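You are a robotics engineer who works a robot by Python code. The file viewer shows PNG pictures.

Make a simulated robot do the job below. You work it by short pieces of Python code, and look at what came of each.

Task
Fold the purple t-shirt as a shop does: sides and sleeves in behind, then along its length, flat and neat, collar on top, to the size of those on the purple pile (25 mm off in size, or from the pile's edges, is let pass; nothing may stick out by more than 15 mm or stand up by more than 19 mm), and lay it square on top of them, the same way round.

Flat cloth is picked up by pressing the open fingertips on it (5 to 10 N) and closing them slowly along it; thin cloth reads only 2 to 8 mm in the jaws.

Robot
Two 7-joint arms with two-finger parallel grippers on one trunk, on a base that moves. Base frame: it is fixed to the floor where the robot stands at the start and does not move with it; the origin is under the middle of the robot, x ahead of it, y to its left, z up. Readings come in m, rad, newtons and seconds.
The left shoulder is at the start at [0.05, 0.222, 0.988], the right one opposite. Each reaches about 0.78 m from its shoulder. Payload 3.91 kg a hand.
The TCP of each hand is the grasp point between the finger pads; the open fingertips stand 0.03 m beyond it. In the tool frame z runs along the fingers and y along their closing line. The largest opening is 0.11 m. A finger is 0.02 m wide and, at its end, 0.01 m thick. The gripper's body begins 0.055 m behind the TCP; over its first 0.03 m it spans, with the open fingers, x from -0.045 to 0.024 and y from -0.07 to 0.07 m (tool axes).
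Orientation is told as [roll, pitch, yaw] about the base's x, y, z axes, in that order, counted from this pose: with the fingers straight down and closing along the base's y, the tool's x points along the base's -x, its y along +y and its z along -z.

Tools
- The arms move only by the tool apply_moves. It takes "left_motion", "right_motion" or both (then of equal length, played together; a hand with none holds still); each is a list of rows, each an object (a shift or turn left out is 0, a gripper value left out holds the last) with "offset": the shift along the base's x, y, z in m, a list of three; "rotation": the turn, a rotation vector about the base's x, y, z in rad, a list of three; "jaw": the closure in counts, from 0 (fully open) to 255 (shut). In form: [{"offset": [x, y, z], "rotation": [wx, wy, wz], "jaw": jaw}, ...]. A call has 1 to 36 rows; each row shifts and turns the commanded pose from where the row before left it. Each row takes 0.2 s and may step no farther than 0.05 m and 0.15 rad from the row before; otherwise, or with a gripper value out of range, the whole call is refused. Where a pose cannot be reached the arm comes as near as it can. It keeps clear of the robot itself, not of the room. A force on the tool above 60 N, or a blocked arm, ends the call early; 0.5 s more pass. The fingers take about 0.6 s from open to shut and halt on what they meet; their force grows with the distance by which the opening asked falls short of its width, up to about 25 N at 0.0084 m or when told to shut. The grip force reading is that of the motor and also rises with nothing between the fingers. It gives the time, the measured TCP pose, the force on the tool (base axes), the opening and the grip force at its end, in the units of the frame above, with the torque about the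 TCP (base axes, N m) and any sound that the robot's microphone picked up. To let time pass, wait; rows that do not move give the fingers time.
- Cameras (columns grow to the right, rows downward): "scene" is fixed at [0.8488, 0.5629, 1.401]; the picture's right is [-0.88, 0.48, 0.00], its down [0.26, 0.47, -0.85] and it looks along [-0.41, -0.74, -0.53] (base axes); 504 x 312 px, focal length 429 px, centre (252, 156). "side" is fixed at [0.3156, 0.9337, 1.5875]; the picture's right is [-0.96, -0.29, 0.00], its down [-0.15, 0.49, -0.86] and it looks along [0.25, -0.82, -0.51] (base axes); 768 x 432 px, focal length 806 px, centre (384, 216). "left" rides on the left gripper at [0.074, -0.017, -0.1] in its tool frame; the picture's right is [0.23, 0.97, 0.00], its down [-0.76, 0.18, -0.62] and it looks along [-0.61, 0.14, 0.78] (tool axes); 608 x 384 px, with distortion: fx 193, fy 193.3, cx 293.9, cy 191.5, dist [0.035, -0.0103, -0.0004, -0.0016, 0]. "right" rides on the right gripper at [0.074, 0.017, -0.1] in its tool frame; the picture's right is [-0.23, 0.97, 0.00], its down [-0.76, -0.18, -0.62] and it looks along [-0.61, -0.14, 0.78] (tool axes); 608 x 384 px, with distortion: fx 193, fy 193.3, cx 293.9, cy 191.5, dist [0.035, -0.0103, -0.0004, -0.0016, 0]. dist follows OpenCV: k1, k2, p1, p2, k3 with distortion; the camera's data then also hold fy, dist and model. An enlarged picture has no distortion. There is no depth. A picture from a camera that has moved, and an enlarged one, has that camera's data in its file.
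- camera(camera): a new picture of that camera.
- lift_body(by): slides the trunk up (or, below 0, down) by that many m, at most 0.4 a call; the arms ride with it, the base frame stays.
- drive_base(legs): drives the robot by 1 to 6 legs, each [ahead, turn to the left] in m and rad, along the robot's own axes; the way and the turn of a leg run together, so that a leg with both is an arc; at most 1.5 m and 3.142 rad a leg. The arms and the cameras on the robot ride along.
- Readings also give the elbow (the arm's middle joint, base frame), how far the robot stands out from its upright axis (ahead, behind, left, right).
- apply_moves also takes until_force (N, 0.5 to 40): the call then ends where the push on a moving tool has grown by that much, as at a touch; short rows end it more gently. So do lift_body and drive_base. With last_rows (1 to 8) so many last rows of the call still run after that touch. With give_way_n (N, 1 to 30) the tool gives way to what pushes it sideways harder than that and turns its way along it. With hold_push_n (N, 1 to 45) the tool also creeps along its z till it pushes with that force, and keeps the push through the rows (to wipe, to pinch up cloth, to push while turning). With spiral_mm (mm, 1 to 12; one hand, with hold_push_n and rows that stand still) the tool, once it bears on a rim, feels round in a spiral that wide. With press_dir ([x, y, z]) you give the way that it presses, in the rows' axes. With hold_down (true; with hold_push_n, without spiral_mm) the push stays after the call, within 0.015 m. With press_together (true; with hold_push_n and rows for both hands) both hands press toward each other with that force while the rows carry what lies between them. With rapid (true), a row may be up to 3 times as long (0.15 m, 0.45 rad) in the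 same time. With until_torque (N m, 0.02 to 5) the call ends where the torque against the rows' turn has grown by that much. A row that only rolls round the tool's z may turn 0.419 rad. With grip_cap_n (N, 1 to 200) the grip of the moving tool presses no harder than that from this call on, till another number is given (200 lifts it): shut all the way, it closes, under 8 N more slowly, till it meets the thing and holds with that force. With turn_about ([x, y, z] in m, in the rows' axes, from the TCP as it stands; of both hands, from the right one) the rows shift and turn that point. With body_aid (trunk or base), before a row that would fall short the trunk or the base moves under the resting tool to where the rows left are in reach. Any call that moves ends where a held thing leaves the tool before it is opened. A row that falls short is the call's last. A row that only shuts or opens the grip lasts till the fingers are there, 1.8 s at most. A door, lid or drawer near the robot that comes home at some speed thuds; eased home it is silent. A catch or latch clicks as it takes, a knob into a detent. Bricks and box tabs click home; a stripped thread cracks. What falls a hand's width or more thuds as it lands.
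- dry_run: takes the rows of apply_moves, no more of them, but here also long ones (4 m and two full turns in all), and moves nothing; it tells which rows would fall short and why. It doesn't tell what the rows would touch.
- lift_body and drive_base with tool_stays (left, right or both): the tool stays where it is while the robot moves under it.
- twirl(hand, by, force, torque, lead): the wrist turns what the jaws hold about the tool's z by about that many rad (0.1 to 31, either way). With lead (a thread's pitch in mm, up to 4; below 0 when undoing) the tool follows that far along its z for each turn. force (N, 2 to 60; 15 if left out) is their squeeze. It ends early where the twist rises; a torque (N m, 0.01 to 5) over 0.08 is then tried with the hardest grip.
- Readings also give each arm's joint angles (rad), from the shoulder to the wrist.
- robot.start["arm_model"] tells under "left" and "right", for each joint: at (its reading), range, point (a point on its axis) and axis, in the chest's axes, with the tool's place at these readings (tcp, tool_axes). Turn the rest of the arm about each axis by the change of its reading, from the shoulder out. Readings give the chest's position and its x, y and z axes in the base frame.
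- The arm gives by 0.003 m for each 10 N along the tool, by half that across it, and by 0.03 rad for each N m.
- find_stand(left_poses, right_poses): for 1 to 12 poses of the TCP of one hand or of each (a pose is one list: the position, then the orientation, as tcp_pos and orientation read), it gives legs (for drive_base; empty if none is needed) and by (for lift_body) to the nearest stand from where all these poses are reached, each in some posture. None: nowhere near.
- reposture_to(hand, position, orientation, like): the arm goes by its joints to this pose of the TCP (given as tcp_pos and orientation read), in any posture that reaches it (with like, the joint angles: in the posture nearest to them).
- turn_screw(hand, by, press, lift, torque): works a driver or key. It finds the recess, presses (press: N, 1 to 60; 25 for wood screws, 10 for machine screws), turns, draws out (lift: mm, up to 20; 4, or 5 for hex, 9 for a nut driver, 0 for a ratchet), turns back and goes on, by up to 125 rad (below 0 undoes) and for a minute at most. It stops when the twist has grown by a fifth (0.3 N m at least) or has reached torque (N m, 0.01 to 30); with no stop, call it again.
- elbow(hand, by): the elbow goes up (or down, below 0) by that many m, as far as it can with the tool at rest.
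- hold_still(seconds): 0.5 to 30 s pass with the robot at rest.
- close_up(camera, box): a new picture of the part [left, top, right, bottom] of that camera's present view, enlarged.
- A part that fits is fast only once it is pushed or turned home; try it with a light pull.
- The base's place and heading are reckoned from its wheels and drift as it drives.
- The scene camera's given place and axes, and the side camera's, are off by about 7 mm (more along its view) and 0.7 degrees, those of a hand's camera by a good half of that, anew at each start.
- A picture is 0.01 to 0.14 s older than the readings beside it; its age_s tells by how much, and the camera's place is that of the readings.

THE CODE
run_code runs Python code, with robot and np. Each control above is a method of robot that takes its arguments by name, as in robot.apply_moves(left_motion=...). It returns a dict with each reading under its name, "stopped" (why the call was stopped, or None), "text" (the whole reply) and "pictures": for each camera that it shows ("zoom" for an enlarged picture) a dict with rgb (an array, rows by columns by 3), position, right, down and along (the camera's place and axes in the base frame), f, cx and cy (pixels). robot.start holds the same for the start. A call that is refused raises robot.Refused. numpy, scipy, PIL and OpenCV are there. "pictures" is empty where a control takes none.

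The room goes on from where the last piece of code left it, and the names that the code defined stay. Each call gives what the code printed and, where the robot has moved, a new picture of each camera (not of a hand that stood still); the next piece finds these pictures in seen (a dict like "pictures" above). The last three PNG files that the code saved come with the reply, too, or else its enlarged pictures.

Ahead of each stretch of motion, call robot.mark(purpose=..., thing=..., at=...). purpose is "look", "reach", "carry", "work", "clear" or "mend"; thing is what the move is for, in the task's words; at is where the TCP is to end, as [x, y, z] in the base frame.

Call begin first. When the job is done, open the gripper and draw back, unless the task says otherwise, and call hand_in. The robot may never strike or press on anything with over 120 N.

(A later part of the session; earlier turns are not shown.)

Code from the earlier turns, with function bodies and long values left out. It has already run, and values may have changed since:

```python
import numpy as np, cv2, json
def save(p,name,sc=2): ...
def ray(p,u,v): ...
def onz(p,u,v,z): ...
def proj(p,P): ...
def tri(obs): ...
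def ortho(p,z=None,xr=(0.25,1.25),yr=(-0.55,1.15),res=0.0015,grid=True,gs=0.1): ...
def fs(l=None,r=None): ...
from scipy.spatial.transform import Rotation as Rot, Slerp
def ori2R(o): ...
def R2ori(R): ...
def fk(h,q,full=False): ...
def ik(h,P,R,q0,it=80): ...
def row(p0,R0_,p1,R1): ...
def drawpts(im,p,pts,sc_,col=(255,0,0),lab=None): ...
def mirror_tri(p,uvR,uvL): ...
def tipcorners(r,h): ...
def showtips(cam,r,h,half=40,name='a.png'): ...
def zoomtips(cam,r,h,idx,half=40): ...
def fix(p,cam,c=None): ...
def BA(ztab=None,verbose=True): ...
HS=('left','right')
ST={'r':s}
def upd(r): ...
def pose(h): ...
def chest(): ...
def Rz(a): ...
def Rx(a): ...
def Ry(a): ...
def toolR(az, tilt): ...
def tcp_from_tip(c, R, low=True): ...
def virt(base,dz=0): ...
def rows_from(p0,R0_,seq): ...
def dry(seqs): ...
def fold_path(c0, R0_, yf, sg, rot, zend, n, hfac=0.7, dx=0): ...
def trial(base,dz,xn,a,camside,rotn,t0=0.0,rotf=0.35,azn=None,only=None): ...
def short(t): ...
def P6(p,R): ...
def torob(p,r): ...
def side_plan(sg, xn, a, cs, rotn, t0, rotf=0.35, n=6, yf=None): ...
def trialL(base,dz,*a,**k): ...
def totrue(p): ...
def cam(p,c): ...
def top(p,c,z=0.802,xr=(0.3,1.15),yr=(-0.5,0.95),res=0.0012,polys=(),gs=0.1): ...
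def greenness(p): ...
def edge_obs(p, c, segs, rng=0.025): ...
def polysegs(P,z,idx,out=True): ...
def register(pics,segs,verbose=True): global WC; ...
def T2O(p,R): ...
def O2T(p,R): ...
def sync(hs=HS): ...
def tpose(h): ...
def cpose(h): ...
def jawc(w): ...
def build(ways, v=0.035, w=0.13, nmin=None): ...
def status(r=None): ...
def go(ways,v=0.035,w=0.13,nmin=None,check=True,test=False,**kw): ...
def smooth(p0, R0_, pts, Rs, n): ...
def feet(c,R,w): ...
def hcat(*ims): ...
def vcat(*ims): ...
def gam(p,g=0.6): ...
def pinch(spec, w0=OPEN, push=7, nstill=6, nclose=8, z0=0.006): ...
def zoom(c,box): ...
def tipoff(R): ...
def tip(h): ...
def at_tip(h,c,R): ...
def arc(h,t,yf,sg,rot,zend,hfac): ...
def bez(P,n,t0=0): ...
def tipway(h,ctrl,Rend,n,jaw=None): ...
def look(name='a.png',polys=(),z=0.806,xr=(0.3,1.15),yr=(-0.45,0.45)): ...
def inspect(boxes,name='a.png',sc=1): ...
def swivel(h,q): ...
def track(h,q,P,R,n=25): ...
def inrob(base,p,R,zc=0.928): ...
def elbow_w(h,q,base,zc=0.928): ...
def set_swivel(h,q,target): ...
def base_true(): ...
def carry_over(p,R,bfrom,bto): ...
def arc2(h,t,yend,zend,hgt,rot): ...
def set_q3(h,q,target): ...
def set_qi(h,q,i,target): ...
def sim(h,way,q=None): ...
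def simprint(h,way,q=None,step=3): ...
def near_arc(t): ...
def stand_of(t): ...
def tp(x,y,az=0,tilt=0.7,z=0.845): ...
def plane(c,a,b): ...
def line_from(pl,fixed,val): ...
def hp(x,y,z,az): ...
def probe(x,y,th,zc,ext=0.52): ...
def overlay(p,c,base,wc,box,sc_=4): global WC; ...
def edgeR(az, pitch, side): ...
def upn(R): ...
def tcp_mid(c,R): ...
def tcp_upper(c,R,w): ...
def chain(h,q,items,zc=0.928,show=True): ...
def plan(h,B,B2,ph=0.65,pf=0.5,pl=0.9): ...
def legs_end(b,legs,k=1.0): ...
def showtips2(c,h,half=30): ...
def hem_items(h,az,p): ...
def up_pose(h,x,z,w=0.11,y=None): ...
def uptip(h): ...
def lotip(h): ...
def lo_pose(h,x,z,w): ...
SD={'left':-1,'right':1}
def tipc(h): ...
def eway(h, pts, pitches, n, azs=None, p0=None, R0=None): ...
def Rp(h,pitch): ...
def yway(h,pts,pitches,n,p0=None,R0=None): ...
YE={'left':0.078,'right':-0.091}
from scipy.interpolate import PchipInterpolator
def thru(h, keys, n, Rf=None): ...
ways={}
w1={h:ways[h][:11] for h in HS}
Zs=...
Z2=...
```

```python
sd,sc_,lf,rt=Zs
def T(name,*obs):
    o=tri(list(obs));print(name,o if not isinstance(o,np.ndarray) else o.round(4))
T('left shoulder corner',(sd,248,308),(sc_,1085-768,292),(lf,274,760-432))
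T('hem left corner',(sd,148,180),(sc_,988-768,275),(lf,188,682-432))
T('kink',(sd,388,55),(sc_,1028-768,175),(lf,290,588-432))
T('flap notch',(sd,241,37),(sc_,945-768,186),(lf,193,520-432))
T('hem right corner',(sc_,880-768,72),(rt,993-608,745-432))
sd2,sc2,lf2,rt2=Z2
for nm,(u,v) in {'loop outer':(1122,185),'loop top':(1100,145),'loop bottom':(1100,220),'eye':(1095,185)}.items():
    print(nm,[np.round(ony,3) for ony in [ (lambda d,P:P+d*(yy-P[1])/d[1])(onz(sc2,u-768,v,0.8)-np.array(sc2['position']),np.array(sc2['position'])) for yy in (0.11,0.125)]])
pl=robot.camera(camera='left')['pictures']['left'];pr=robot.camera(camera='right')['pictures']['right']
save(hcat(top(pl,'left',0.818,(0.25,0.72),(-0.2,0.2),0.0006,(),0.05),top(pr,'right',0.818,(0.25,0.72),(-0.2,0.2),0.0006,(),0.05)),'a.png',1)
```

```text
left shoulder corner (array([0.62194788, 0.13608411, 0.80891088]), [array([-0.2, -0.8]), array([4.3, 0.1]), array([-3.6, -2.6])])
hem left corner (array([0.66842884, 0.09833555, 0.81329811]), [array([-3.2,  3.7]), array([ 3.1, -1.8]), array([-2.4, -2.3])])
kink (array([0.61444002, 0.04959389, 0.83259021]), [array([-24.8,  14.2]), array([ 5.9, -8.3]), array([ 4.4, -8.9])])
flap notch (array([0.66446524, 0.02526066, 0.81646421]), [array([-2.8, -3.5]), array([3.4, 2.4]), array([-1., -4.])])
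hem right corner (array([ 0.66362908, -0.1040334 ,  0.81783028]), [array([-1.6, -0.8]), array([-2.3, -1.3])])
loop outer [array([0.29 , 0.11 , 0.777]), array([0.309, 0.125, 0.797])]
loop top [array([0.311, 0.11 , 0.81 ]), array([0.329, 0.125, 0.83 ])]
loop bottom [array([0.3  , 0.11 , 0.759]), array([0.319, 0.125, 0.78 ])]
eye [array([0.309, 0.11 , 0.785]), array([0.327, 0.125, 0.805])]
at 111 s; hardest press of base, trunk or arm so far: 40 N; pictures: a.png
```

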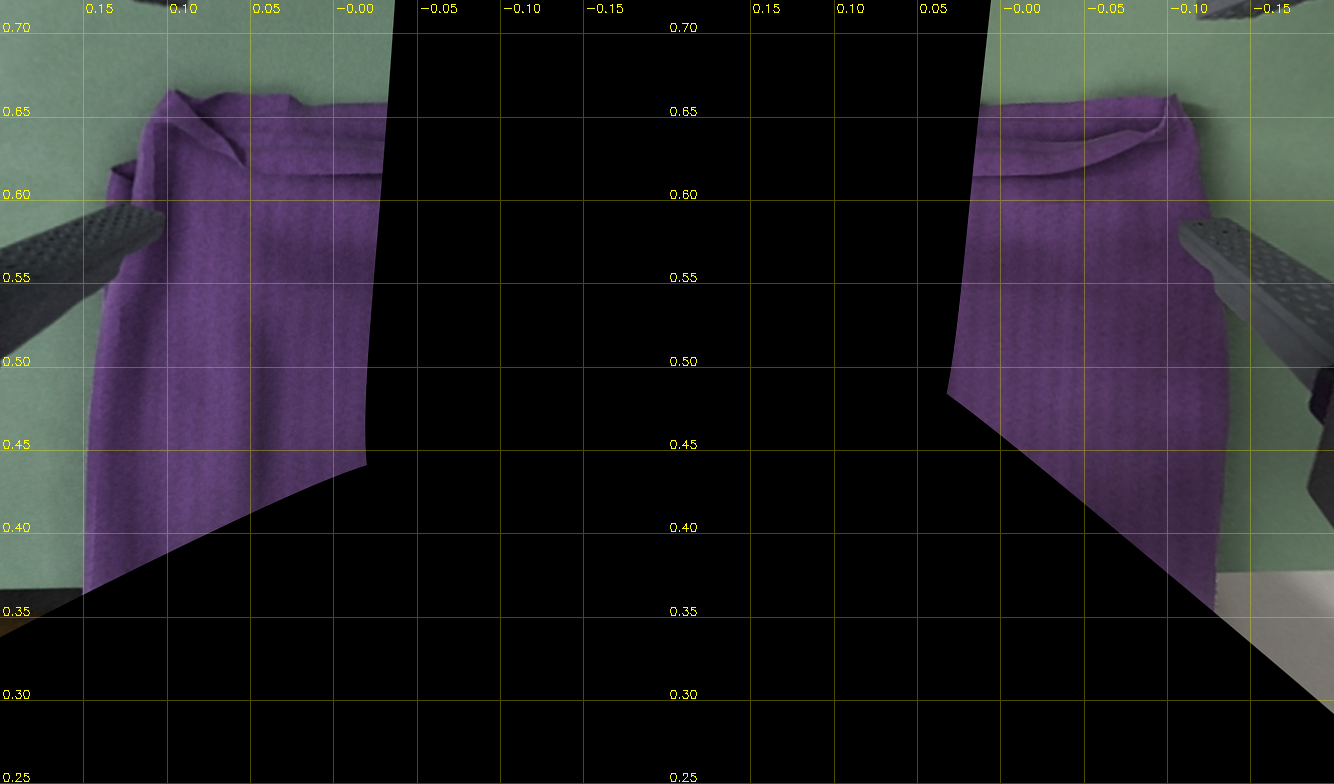

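```python
def lowpose(h,c,R,w):
    # pose that puts the lower (rear) finger's inner tip edge at c
    return (np.array(c,float)-0.03*R[:,2]+w/2*upn(R),R)
def lowest(p,R,w):
    P=[p+0.03*R[:,2]+s*(w/2+t)*R[:,1]+u*0.01*R[:,0] for s in(-1,1) for t in (0,0.01) for u in(-1,1)];return min(P,key=lambda a:a[2])
w=0.07;R=Rp('left',1.2);c0=lotip('left');print(c0)
K=[(*c0,1.25),(0.578,0.045,0.855,1.22),(0.585,0.027,0.829,1.2),(0.605,0.025,0.825,1.2),(0.64,0.025,0.824,1.2),(0.662,0.025,0.826,1.2),(0.668,0.027,0.85,1.2)]
W=thru('left',K,14)
WL=[lowpose('left',p+0.03*R_[:,2],R_,w) for p,R_ in W]
for p,R_ in WL: print(lowest(p,R_,w).round(4))
WR=thru('right',[(*tipc('right'),1.25),(0.575,-0.092,0.925,0.8),(0.56,-0.095,0.925,0.65)],7)
WR=[(p,R_,jawc(0.07+0.04*min(1,(i+1)/5))) for i,(p,R_) in enumerate(WR)];WR+=[WR[-1]]*7
ways={'left':WL,'right':WR}
for h in HS: simprint(h,[x[:2] for x in ways[h]],step=4)
go(ways,test=True)
```

```text
[0.59228898 0.09349923 0.88936787]
[0.5811 0.096  0.8799]
[0.577  0.086  0.8741]
[0.5738 0.0753 0.8667]
[0.5719 0.0645 0.8576]
[0.5716 0.054  0.847 ]
[0.5744 0.0432 0.8317]
[0.5809 0.0377 0.8222]
[0.5989 0.0363 0.8194]
[0.6153 0.0363 0.8187]
[0.6311 0.0363 0.8184]
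[0.6477 0.0363 0.819 ]
[0.657  0.0363 0.8215]
[0.6605 0.0372 0.8316]
[0.6616 0.0383 0.8444]
   [ 1.96  0.19 -1.63  1.16 -1.32  1.35 -0.8 ] e0.0000 elbow [0.385 0.356 1.04 ] sw 11 rob [0.32 0.26 0.11]
   [ 1.91  0.1  -1.68  1.18 -1.4   1.24 -0.7 ] e0.0000 elbow [0.392 0.33  1.025] sw 14 rob [0.33 0.23 0.1 ]
   [ 1.83 -0.06 -1.67  0.78 -1.38  1.25 -0.94] e0.0002 elbow [0.396 0.281 1.002] sw 11 rob [0.34 0.19 0.07]
   [ 1.83 -0.34 -1.62  0.14 -1.33  1.36 -1.3 ] e0.0011 elbow [0.373 0.2   0.996] sw -67 rob [0.31 0.1  0.07]
   [ 2.25  0.66 -1.95  1.53 -1.32  1.28 -0.84] e0.0001 elbow [ 0.296 -0.292  1.076] sw 18 rob [ 0.25 -0.39  0.15]
   [ 2.39  0.91 -2.02  2.07 -1.79  1.09 -0.43] e0.0000 elbow [ 0.239 -0.347  1.065] sw 16 rob [ 0.19 -0.45  0.14]
   [ 2.4   0.95 -2.03  2.16 -1.9   1.08 -0.35] e0.0002 elbow [ 0.231 -0.355  1.059] sw 16 rob [ 0.18 -0.45  0.13]
   [ 2.4   0.95 -2.03  2.16 -1.9   1.08 -0.35] e0.0002 elbow [ 0.231 -0.355  1.059] sw 16 rob [ 0.18 -0.45  0.13]
14 rows: every row is in reach
at 111 s; hardest press of base, trunk or arm so far: 40 N; pictures: scene, side
```

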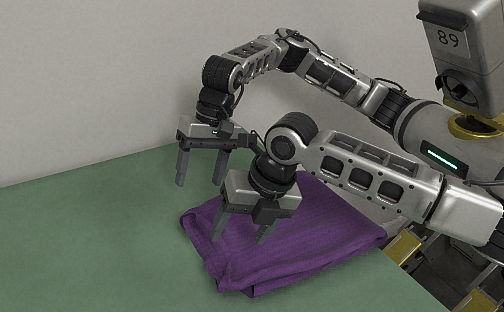

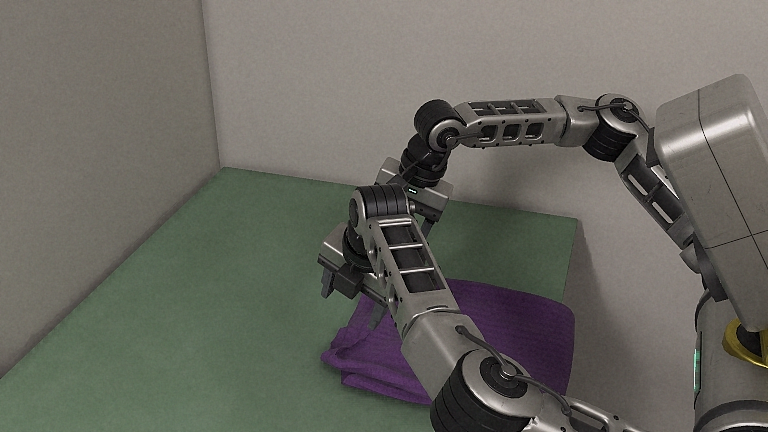

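```python
K=[(*c0,1.25),(0.582,0.045,0.858,1.08),(0.588,0.027,0.832,1.0),(0.607,0.025,0.8275,1.0),(0.64,0.025,0.8265,1.0),(0.66,0.025,0.828,1.0),(0.664,0.03,0.855,0.97)]
W=thru('left',K,14)
WL=[lowpose('left',p+0.03*R_[:,2],R_,w) for p,R_ in W]
print([lowest(p,R_,w).round(3)[[0,2]].tolist() for p,R_ in WL])
ways={'left':WL,'right':WR}
simprint('left',WL,step=4)
robot.mark(purpose='mend',thing='curled hem of the purple t-shirt',at=[float(x) for x in WL[-1][0]])
r=go(ways)
Zs=inspect([('side',[310,240,600,432]),('scene',[170,140,410,310]),('left',[230,0,530,260]),('right',[60,0,410,260])],'a.png')
```

```text
[[0.582, 0.88], [0.58, 0.875], [0.578, 0.868], [0.576, 0.86], [0.576, 0.849], [0.579, 0.835], [0.584, 0.824], [0.602, 0.821], [0.618, 0.82], [0.634, 0.82], [0.651, 0.82], [0.657, 0.824], [0.658, 0.835], [0.659, 0.848]]
   [ 1.98  0.21 -1.64  1.21 -1.36  1.31 -0.77] e0.0000 elbow [0.383 0.361 1.042] sw 12 rob [0.32 0.27 0.12]
   [ 1.97  0.16 -1.73  1.38 -1.57  1.12 -0.54] e0.0001 elbow [0.386 0.347 1.039] sw 18 rob [0.33 0.25 0.11]
   [ 1.88  0.06 -1.74  1.1  -1.57  1.08 -0.72] e0.0001 elbow [0.395 0.316 1.016] sw 16 rob [0.33 0.22 0.09]
   [ 1.9   0.01 -1.7   0.94 -1.53  1.1  -0.84] e0.0000 elbow [0.393 0.303 1.021] sw 15 rob [0.33 0.21 0.09]
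t 114.1 stopped None chest [0.0582, 0.109, 0.9278]
left tcp [0.6756 0.032  0.8998] err [-0.5  0.4  0.4] 0.004 F [-2.0, -0.1, -3.3] w 0.0695 0.0 elbow [0.396, 0.306, 1.023] q [1.906, 0.016, -1.721, 0.951, -1.524, 1.096, -0.834]
right tcp [ 0.5361 -0.0972  0.9436] err [-0.1  0.1  0.4] 0.005 F [2.3, 0.6, -1.2] w 0.1094 0.1 elbow [0.228, -0.3511, 1.06] q [2.403, 0.953, -2.035, 2.159, -1.906, 1.075, -0.351]
["left joints allow a turn about the tool's z of: [2.094, -3.84]", "right joints allow a turn about the tool's z of: [3.491, -2.793]", 'hardest press of base, trunk or arm so far: 40 N', 'stops so far: 2']
at 114 s; hardest press of base, trunk or arm so far: 40 N; pictures: scene, right, left, side, a.png
```

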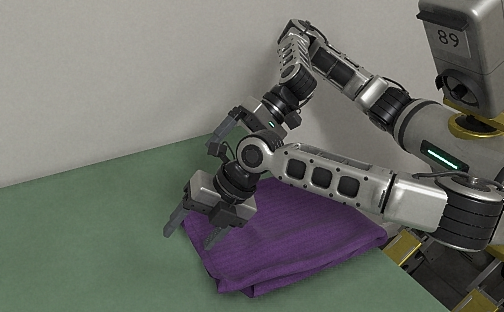

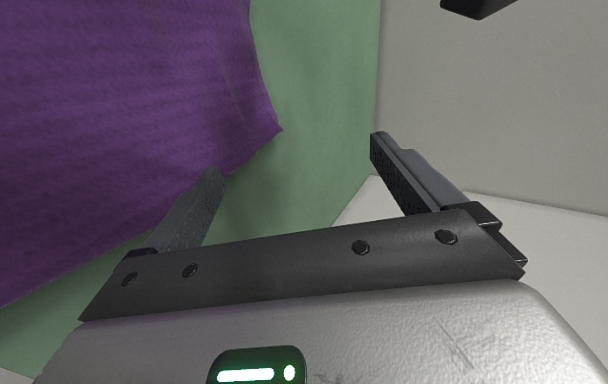

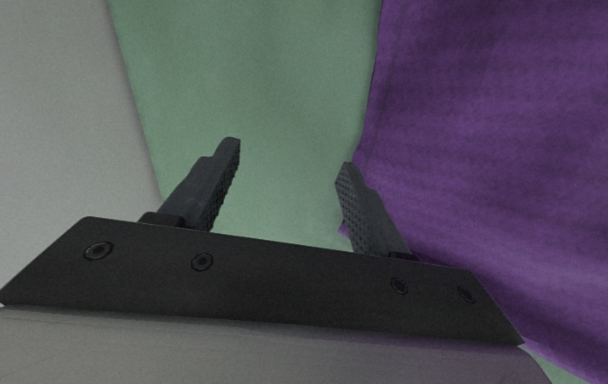

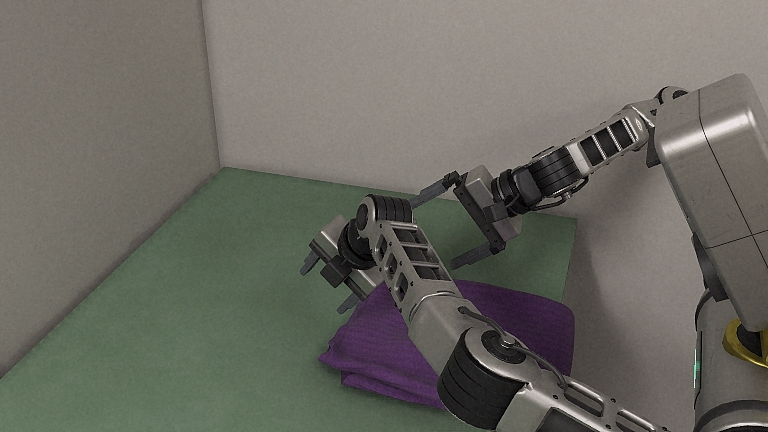

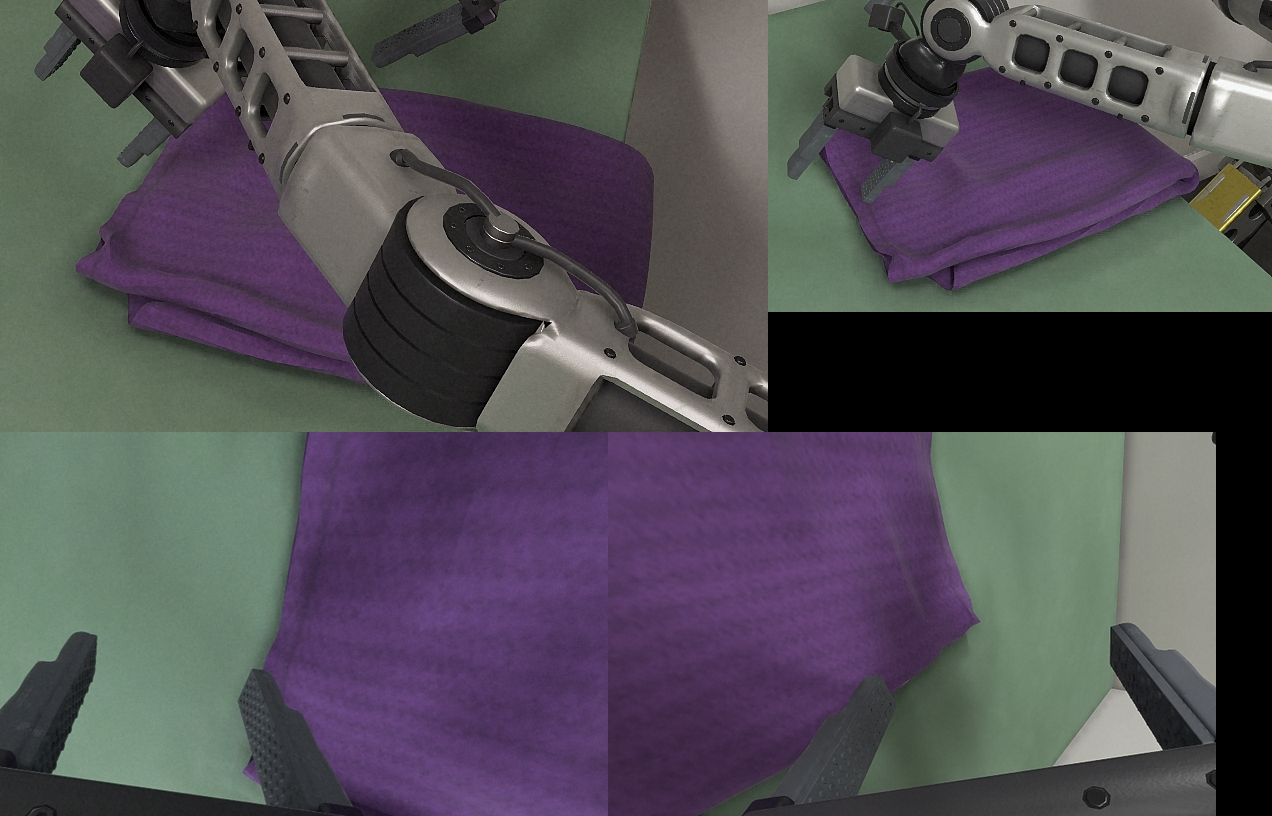

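```python
def edgeQ(h,a,p): return Rot.from_rotvec([0,p,0]).as_matrix()@edgeR(a,0,SD[h])
b,zc=base_true()
def plan(AG,bx,bf,AF,show=True):
  for h in HS:
    yg={'left':0.088,'right':-0.085}[h];yf=0.595+yg;b2=np.array([bx,b[1]+0.005,b[2]]);print(h)
    def it(n,bb,x,y,z,a,pt): R=edgeQ(h,a,pt);return (n,bb,tcp_mid([x,y,z],R),R)
    a=AG[h];af=AF[h]
    rel=lambda B0,B1,p:np.r_[Rz(B1[2]-B0[2])[:2,:2]@(np.array(p[:2])-B0[:2])+B1[:2],p[2]]
    L=[it('predrive',b,0.30+b[0]-bx,yg,0.93,a,0.6),it('pre',b2,0.27,yg,0.80,a,0.6),it('pull',b2,0.355,yg,0.77,a,0.6),it('grasp',b2,0.34,yg,0.805,a,0.6),it('lift',b2,0.35,yg,1.0,a,0.6),it('hang',b2,0.36,yg+0.03,1.19,a,0.6),
       it('over',bf,0.615,yf,1.19,af,0.6),it('touch',bf,0.64,yf,1.13,af,0.55),it('mid',bf,0.78,yf,1.0,af,0.4),it('end',bf,0.885,yf,0.89,af,0.2),it('flip',bf,0.895,yf,0.95,af,0.1)]
    chain(h,np.array(ST['r'][h+'_joint angles']),L)
plan({'left':0.2,'right':0.55},-0.23,np.array([0.235,0.12,0.42]),{'left':0.4,'right':0.75})
```

```text
left
  predrive  [ 2.29  0.05 -1.92  1.65 -1.84  1.45  0.13] e0.000 marg 0.46 elbow [0.34 0.32 1.12] sw 41
  pre       [ 2.11 -0.05 -2.07  1.82 -2.02  1.45  0.49] e0.000 marg 0.35 elbow [0.08 0.29 1.07] sw 42
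  pull      [ 1.97 -0.08 -2.17  1.51 -2.11  1.28  0.33] e0.000 marg 0.32 elbow [0.1  0.28 1.03] sw 42
  grasp     [ 2.06 -0.05 -2.12  1.58 -2.05  1.32  0.31] e0.000 marg 0.35 elbow [0.09 0.29 1.06] sw 42
  lift      [ 2.31 -0.   -1.9   1.31 -1.76  1.41 -0.17] e0.000 marg 0.40 elbow [0.05 0.3  1.12] sw 40
  hang      [ 2.43 -0.26 -1.78  0.37 -1.62  1.53 -0.91] e0.000 marg 0.14 elbow [0.01 0.23 1.14] sw 36
  over      [ 2.5   0.77 -1.74  1.09 -1.57  1.34 -1.48] e0.000 marg 0.47 elbow [0.24 0.58 1.11] sw -8
  touch     [ 2.41  0.89 -1.78  1.33 -1.66  1.18 -1.31] e0.000 marg 0.56 elbow [0.23 0.6  1.08] sw -4
  mid       [ 2.05  0.72 -1.87  1.24 -2.    0.7  -0.92] e0.000 marg 0.69 elbow [0.31 0.6  1.03] sw 10
  end       [ 1.65  0.43 -1.77  0.77 -2.6   0.34 -0.42] e0.000 marg 0.27 elbow [0.4  0.55 0.95] sw 10
  flip      [ 1.7   0.38 -1.74  0.68 -2.59  0.3  -0.41] e0.000 marg 0.27 elbow [0.41 0.54 0.96] sw 8
right
  predrive  [ 2.23  1.14 -1.98  1.98 -1.47  0.6  -0.99] e0.000 marg 0.54 elbow [ 0.21 -0.39  1.01] sw 5
  pre       [ 1.98  1.27 -2.11  2.16 -2.06  0.36 -0.65] e0.000 marg 0.35 elbow [-0.09 -0.4   0.96] sw 10
  pull      [ 1.93  0.99 -2.22  1.79 -1.86  0.14 -0.79] e0.000 marg 0.34 elbow [-0.02 -0.36  0.98] sw 21
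  grasp     [ 2.06  1.03 -2.26  1.87 -1.74  0.2  -0.86] e0.000 marg 0.31 elbow [-0.04 -0.37  1.  ] sw 20
  lift      [ 2.32  0.95 -2.    1.65 -1.12  0.67 -1.25] e0.000 marg 0.57 elbow [-0.04 -0.35  1.05] sw 9
  hang      [ 2.44  0.55 -1.81  0.96 -0.89  1.11 -1.39] e0.000 marg 0.53 elbow [-0.01 -0.26  1.13] sw 7
  over      [ 2.66 -0.33 -1.98  0.73 -1.04  0.97 -0.4 ] e0.000 marg 0.07 elbow [0.45 0.1  1.17] sw 66
  touch     [ 2.68 -0.26 -2.11  1.05 -1.16  0.75 -0.19] e0.000 marg 0.15 elbow [0.46 0.08 1.18] sw 71
  mid       [ 2.44 -0.31 -2.54  1.14 -1.77  0.32  0.38] e0.000 marg 0.03 elbow [0.51 0.11 1.13] sw 79
  end       [ 1.92 -0.23 -2.5   0.83 -2.7   0.39  0.79] e0.000 marg 0.06 elbow [0.59 0.12 1.01] sw 60
  flip      [ 1.98 -0.24 -2.54  0.76 -2.65  0.34  0.72] e0.000 marg 0.03 elbow [0.58 0.12 1.03] sw 63
at 114 s; hardest press of base, trunk or arm so far: 40 N; pictures: none, as the robot has not moved
```

```python
def plan(AG,bx,bf,AF,show=True):
  for h in HS:
    yg={'left':0.088,'right':-0.085}[h];yf=0.595+yg;b2=np.array([bx,b[1]+0.005,b[2]]);print(h)
    def it(n,bb,x,y,z,a,pt): R=edgeQ(h,a,pt);return (n,bb,tcp_mid([x,y,z],R),R)
    a=AG[h];af=AF[h]
    L=[it('predrive',b,0.32+b[0]-bx,yg,0.92,a,0.6),it('pre',b2,0.32,yg,0.79,a,0.6),it('pull',b2,0.355,yg,0.77,a,0.6),it('grasp',b2,0.34,yg,0.805,a,0.6),it('lift',b2,0.34,yg,1.0,a,0.6),it('hang',b2,0.33,yg+0.1,1.19,a,0.6)]
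    chain(h,np.array(ST['r'][h+'_joint angles']),L)
plan({'left':0.15,'right':0.42},-0.25,np.array([0.235,0.12,0.42]),{'left':0.4,'right':0.75})
```

```text
left
  predrive  [ 2.22  0.07 -1.95  1.56 -1.9   1.35  0.05] e0.000 marg 0.47 elbow [0.35 0.32 1.1 ] sw 38
  pre       [ 2.01 -0.01 -2.11  1.62 -2.13  1.3   0.33] e0.000 marg 0.39 elbow [0.08 0.3  1.05] sw 39
  pull      [ 1.93 -0.03 -2.15  1.46 -2.16  1.21  0.28] e0.000 marg 0.37 elbow [0.08 0.3  1.02] sw 38
  grasp     [ 2.02 -0.01 -2.1   1.54 -2.1   1.26  0.25] e0.000 marg 0.40 elbow [0.08 0.3  1.05] sw 39
  lift      [ 2.28  0.03 -1.88  1.31 -1.79  1.37 -0.2 ] e0.000 marg 0.43 elbow [0.03 0.31 1.12] sw 37
  hang      [ 2.48  0.12 -1.75  0.89 -1.62  1.51 -0.78] e0.000 marg 0.48 elbow [-0.01  0.34  1.16] sw 29
right
  predrive  [ 2.2   1.01 -2.01  1.88 -1.67  0.61 -0.78] e0.000 marg 0.56 elbow [ 0.24 -0.37  1.02] sw 11
  pre       [ 1.89  1.05 -2.05  1.94 -2.23  0.43 -0.43] e0.000 marg 0.51 elbow [-0.05 -0.37  0.97] sw 14
  pull      [ 1.83  0.95 -2.07  1.78 -2.22  0.34 -0.45] e0.000 marg 0.50 elbow [-0.02 -0.35  0.97] sw 17
  grasp     [ 1.96  0.98 -2.1   1.86 -2.1   0.39 -0.51] e0.000 marg 0.47 elbow [-0.04 -0.36  0.99] sw 16
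  lift      [ 2.31  0.9  -1.97  1.66 -1.36  0.73 -1.01] e0.000 marg 0.60 elbow [-0.06 -0.34  1.06] sw 10
  hang      [ 2.47  0.41 -1.78  1.04 -1.11  1.1  -1.09] e0.000 marg 0.50 elbow [-0.03 -0.22  1.15] sw 16
at 114 s; hardest press of base, trunk or arm so far: 40 N; pictures: none, as the robot has not moved
```

```python
AG={'left':0.15,'right':0.42};YG={'left':0.088,'right':-0.085}
RG_={h:edgeQ(h,AG[h],0.6) for h in HS}
ways={}
for h in HS:
    p,R=cpose(h);c=p+0.03*R[:,2];e=np.array([0.625,YG[h]-0.005,0.915])
    W=smooth(c,R,[(c+e)/2+[0,0,0.012],e],[RG_[h]],8)
    ways[h]=[(tcp_mid(c_,R_),R_,jawc(0.11) if h=='right' else jawc(0.07+0.04*min(1,(i+1)/6))) for i,(c_,R_) in enumerate(W)]
robot.mark(purpose='reach',thing='fold of the purple t-shirt',at=[float(x) for x in tcp_mid([0.32,-0.085,0.915],RG_['right'])])
r=go(ways)
if r and not r['stopped']:
    r=upd(robot.drive_base(legs=[[-0.31,0.0]]));sync();status();print(base_true())
    look('b.png',z=0.818,xr=(0.2,0.8),yr=(-0.25,0.25))
    Zs=inspect([('side',[310,240,640,432]),('scene',[170,120,440,310]),('left',[100,0,500,260]),('right',[100,0,500,260])],'a.png')
```

```text
t 116.1 stopped None chest [0.0582, 0.1089, 0.9278]
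left tcp [0.6005 0.0783 0.9328] err [ 0.  -0.3  1.1] 0.008 F [-1.5, -1.4, -2.0] w 0.1094 0.1 elbow [0.359, 0.321, 1.099] q [2.208, 0.059, -1.948, 1.555, -1.92, 1.353, 0.066]
right tcp [ 0.6025 -0.1018  0.9302] err [ 0.1  0.4 -0.3] 0.002 F [-0.6, 1.4, 0.9] w 0.1094 0.1 elbow [0.239, -0.364, 1.018] q [2.178, 1.026, -1.99, 1.89, -1.677, 0.618, -0.792]
["left joints allow a turn about the tool's z of: [3.142, -3.491]", "right joints allow a turn about the tool's z of: [3.84, -2.094]", 'hardest press of base, trunk or arm so far: 40 N', 'stops so far: 2']
t 118.3 stopped None chest [-0.2573, 0.1167, 0.9278]
left tcp [0.2854 0.0871 0.9325] err [0. 0. 0.] 0.0 F [-1.7, -1.6, -2.8] w 0.1094 0.0 elbow [0.041, 0.332, 1.099] q [2.208, 0.059, -1.948, 1.553, -1.918, 1.351, 0.065]
right tcp [ 0.2886 -0.0937  0.9308] err [0. 0. 0.] 0.0 F [0.9, 1.9, 0.6] w 0.1094 0.0 elbow [-0.073, -0.355, 1.018] q [2.178, 1.026, -1.988, 1.888, -1.676, 0.621, -0.794]
['hardest press of base, trunk or arm so far: 40 N', 'stops so far: 2']
(array([-0.25943218,  0.1062391 , -0.01005334]), np.float64(0.9278))
at 118 s; hardest press of base, trunk or arm so far: 40 N; pictures: scene, right, left, side, b.png, a.png
```

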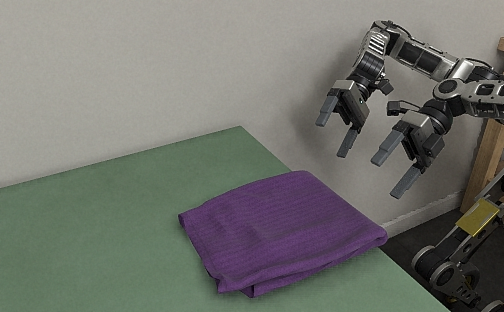

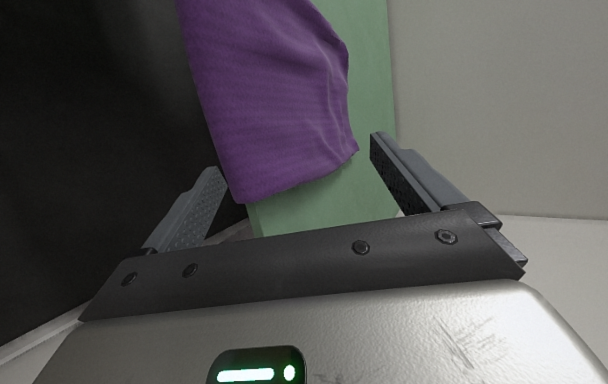

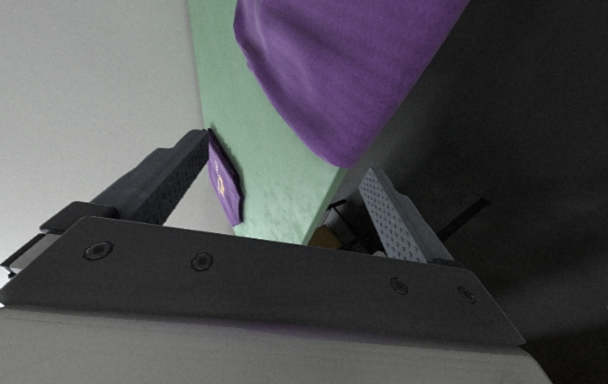

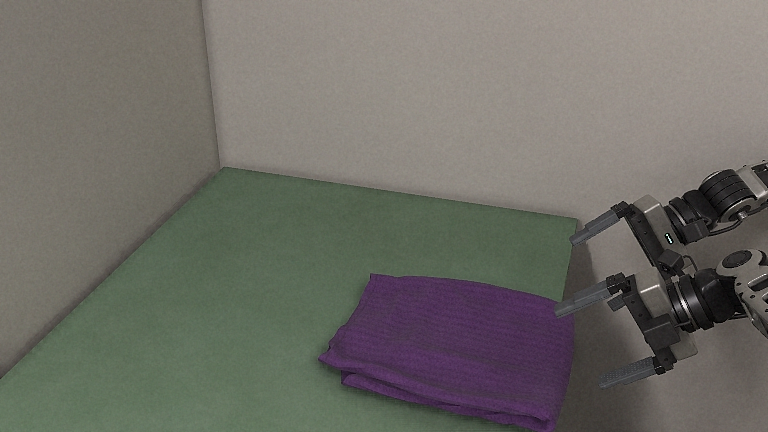

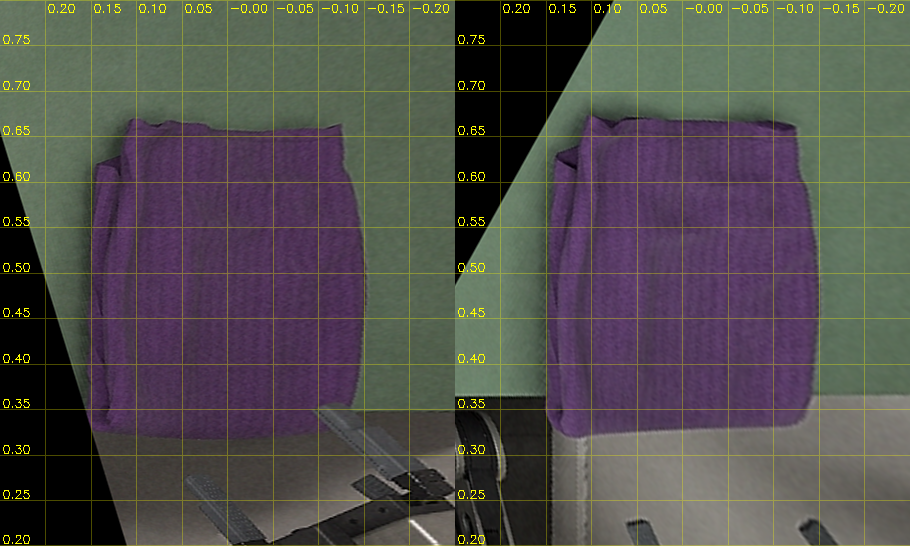

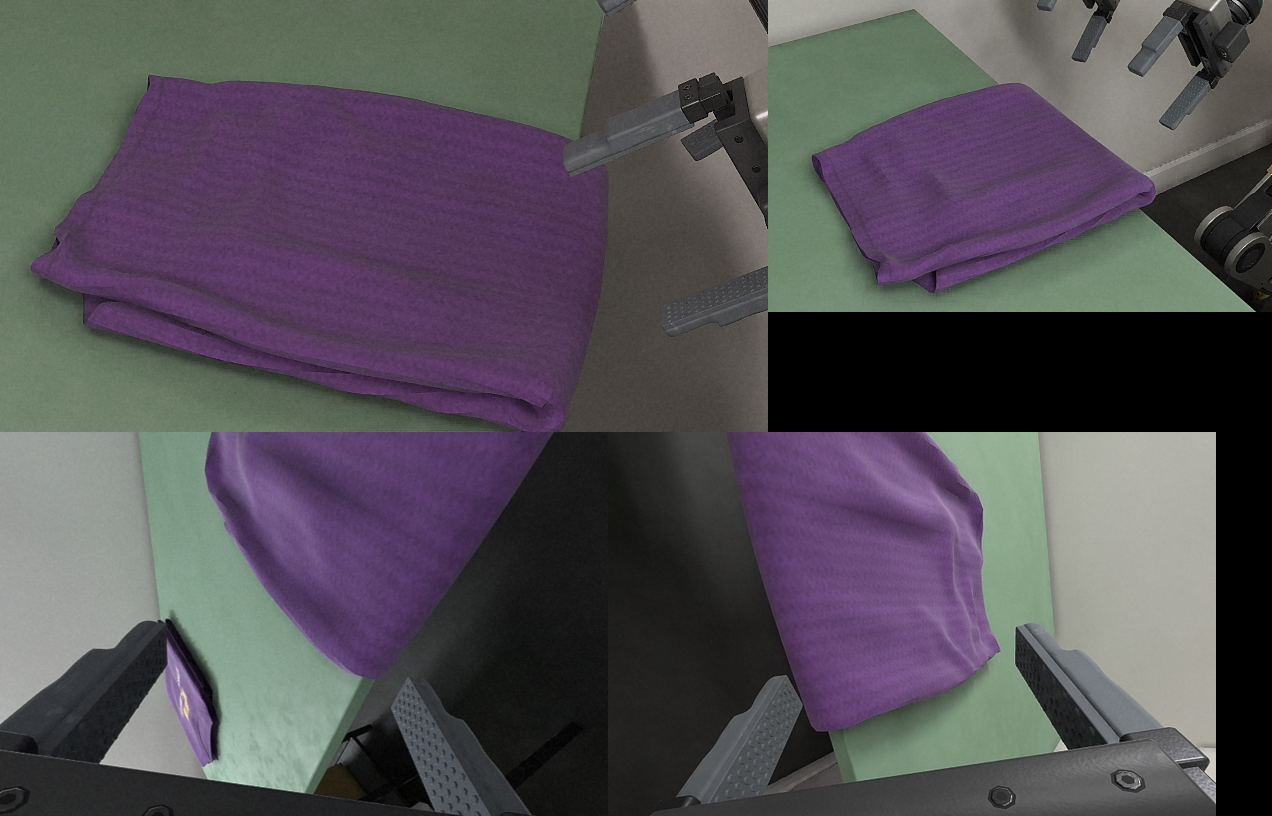

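```python
ims=[showtips2(c,h)[1] for c in ('scene','side') for h in HS]
save(vcat(hcat(*ims[:2]),hcat(*ims[2:])),'a.png',1)
def up_low(h,x,z,w=0.11,R=None,y=None):
    # pose whose upper finger has its lowest tip corner at height z, tip centre at x
    R=RG_[h] if R is None else R
    return (tcp_upper([x,YG[h] if y is None else y,z+0.01*abs(R[2,0])],R,w),R)
def thru2(K,n):
    K=np.array(K,float);s=np.r_[0,np.cumsum(np.linalg.norm(np.diff(K[:,:3],axis=0),axis=1)+1e-4)];f=PchipInterpolator(s/s[-1],K)
    return [f(0.6*t+0.4*(3*t*t-2*t**3)) for t in np.linspace(0,1,n+1)[1:]]
ways={}
for h in HS:
    u=uptip(h);print(h,u.round(4),lotip(h).round(4));y=YG[h]
    P=thru2([u,(0.343,y,0.885),(0.365,y,0.848),(0.39,y,0.832)],10)+[np.array([0.394,y,0.822]),np.array([0.393,y,0.8155])]
    ways[h]=[up_low(h,p[0],p[2],y=p[1]) for p in P]
    simprint(h,ways[h],step=4)
go(ways,test=True)
```

```text
left [0.3406 0.0918 0.9612] [0.2793 0.0916 0.8706]
   [ 2.12  0.03 -2.02  1.59 -2.01  1.32  0.18] e0.0000 elbow [0.051 0.316 1.076] sw 38 rob [0.31 0.21 0.15]
   [ 1.99 -0.02 -2.1   1.5  -2.11  1.24  0.23] e0.0000 elbow [0.068 0.303 1.04 ] sw 38 rob [0.33 0.2  0.11]
   [ 1.91 -0.05 -2.14  1.38 -2.16  1.18  0.22] e0.0000 elbow [0.076 0.294 1.016] sw 38 rob [0.33 0.19 0.09]
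right [ 0.342  -0.081   0.9605] [ 0.2802 -0.0815  0.8702]
   [ 2.08  1.05 -2.04  1.94 -1.9   0.52 -0.65] e0.0001 elbow [-0.067 -0.368  0.999] sw 12 rob [ 0.2  -0.47  0.07]
   [ 1.91  0.99 -2.05  1.83 -2.09  0.4  -0.54] e0.0000 elbow [-0.043 -0.357  0.979] sw 15 rob [ 0.22 -0.46  0.05]
   [ 1.82  0.92 -2.05  1.71 -2.12  0.33 -0.54] e0.0000 elbow [-0.023 -0.344  0.967] sw 17 rob [ 0.24 -0.45  0.04]
12 rows: every row is in reach
at 118 s; hardest press of base, trunk or arm so far: 40 N; pictures: scene, side, a.png
```

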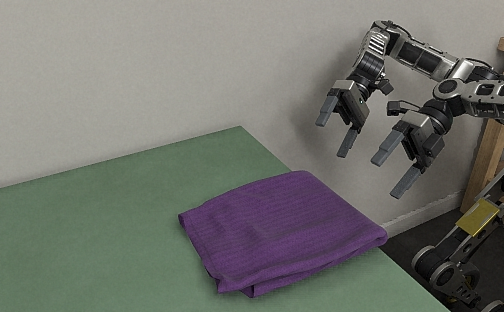

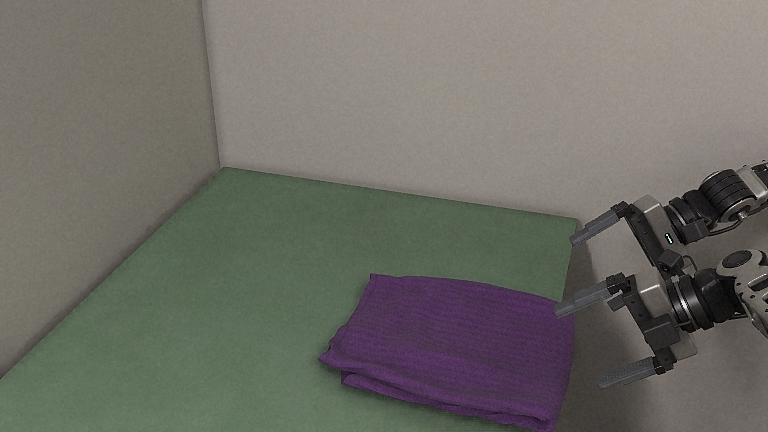

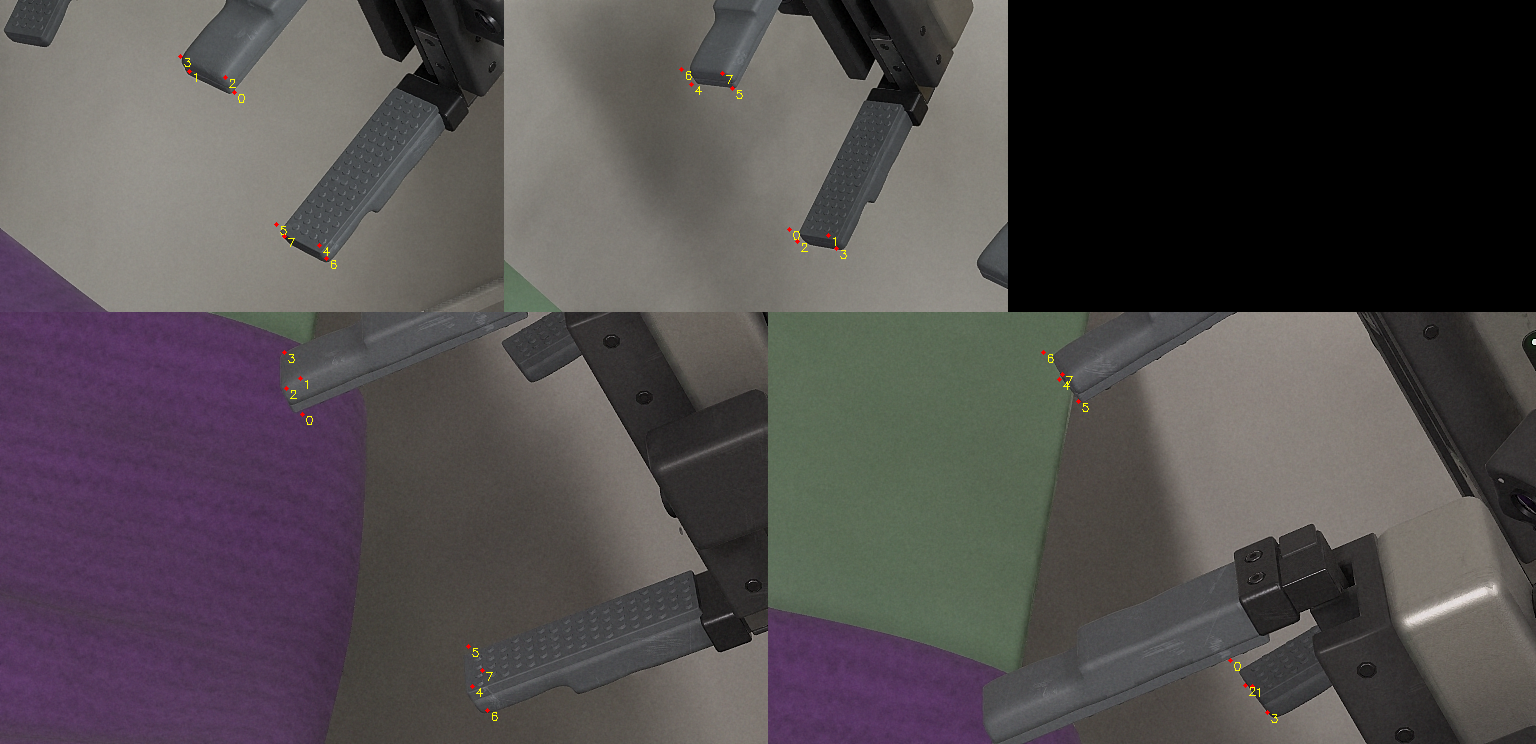

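```python
robot.mark(purpose='reach',thing='fold of the purple t-shirt',at=[float(x) for x in ways['right'][-1][0]])
r=go(ways)
for h in HS: print(h,uptip(h).round(4),lotip(h).round(4))
BX=[('side',[310,240,640,432]),('scene',[170,120,440,310]),('left',[100,0,500,260]),('right',[100,0,500,260])]
Zs=inspect(BX,'a.png')
```

```text
t 121.8 stopped None chest [-0.258, 0.1167, 0.9278]
left tcp [0.338  0.0841 0.7877] err [0.6 0.6 0. ] 0.005 F [-0.4, -1.2, -2.0] w 0.1094 0.0 elbow [0.08, 0.303, 1.014] q [1.901, -0.042, -2.135, 1.381, -2.173, 1.185, 0.211]
right tcp [ 0.3402 -0.0969  0.7886] err [0.9 0.3 0.7] 0.001 F [0.0, 1.3, 0.9] w 0.1094 0.1 elbow [-0.026, -0.336, 0.966] q [1.812, 0.916, -2.033, 1.705, -2.11, 0.333, -0.552]
["left joints allow a turn about the tool's z of: [3.316, -3.316]", "right joints allow a turn about the tool's z of: [4.014, -3.491]", 'hardest press of base, trunk or arm so far: 40 N', 'stops so far: 2']
left [0.3934 0.0883 0.8163] [0.3318 0.0887 0.7258]
right [ 0.3937 -0.0847  0.8183] [ 0.3319 -0.0847  0.728 ]
at 122 s; hardest press of base, trunk or arm so far: 40 N; pictures: scene, right, left, side, a.png
```

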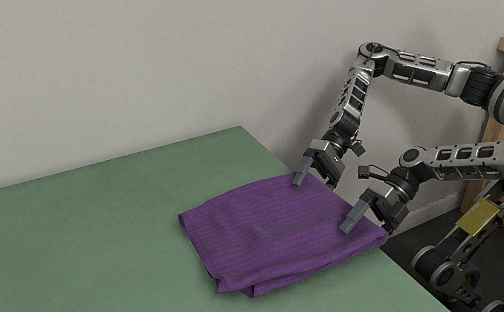

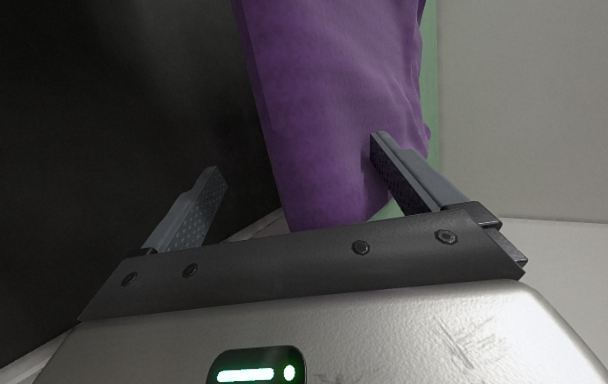

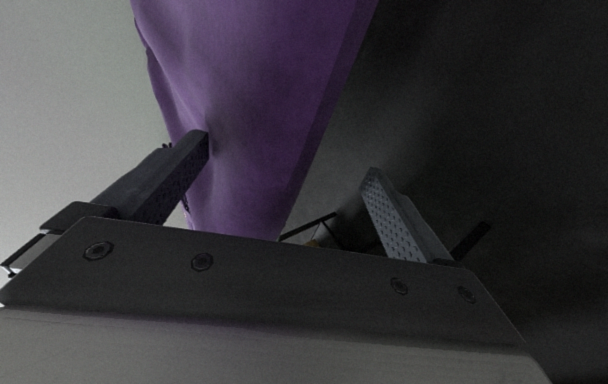

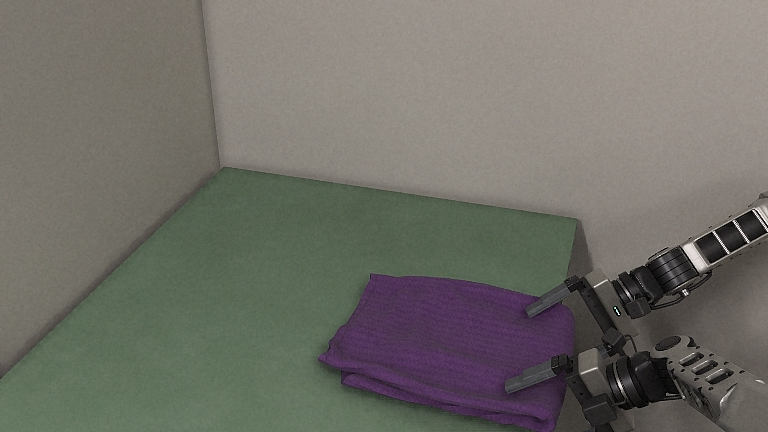

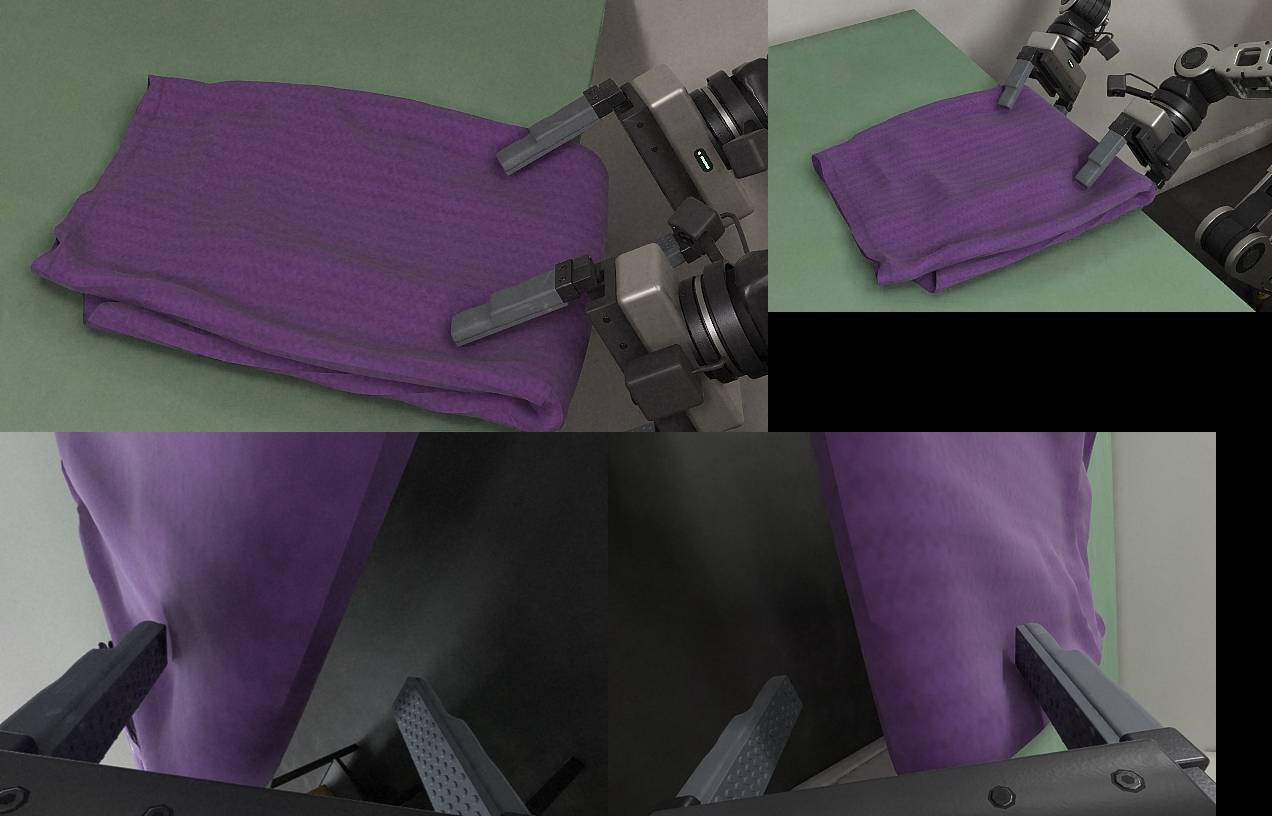

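```python
def snap():
    return {c:cam(zoom(c,b),c) for c,b in [('side',[310,240,640,432]),('scene',[170,120,440,310])]}
S0=snap()
ways={h:[up_low(h,x,z) for x,z in [(0.393,0.8132),(0.388,0.813),(0.383,0.813),(0.378,0.813),(0.373,0.813)]] for h in HS}
robot.mark(purpose='mend',thing='hem half of the purple t-shirt',at=[float(x) for x in ways['right'][-1][0]])
r=go(ways)
for h in HS: print(h,uptip(h).round(4),lotip(h).round(4))
Zs=inspect(BX,'a.png')
look('b.png',z=0.818,xr=(0.2,0.8),yr=(-0.25,0.25))
```

```text
t 123.2 stopped None chest [-0.258, 0.1167, 0.9278]
left tcp [0.3184 0.0836 0.7853] err [0.9 0.  0.1] 0.006 F [-0.5, -2.5, -2.4] w 0.1098 0.0 elbow [0.079, 0.306, 1.019] q [1.918, -0.031, -2.131, 1.47, -2.185, 1.229, 0.271]
right tcp [ 0.3196 -0.0964  0.7858] err [0.3 0.8 0.4] 0.001 F [1.9, 0.2, 0.4] w 0.1098 0.3 elbow [-0.039, -0.347, 0.957] q [1.777, 0.979, -1.984, 1.799, -2.211, 0.384, -0.489]
["left joints allow a turn about the tool's z of: [3.316, -3.142]", "right joints allow a turn about the tool's z of: [5.061, -3.316]", 'hardest press of base, trunk or arm so far: 40 N', 'stops so far: 2']
left [0.3737 0.0879 0.8141] [0.3122 0.0881 0.7232]
right [ 0.3733 -0.0843  0.8156] [ 0.3112 -0.0842  0.725 ]
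at 123 s; hardest press of base, trunk or arm so far: 40 N; pictures: scene, right, left, side, a.png, b.png
```

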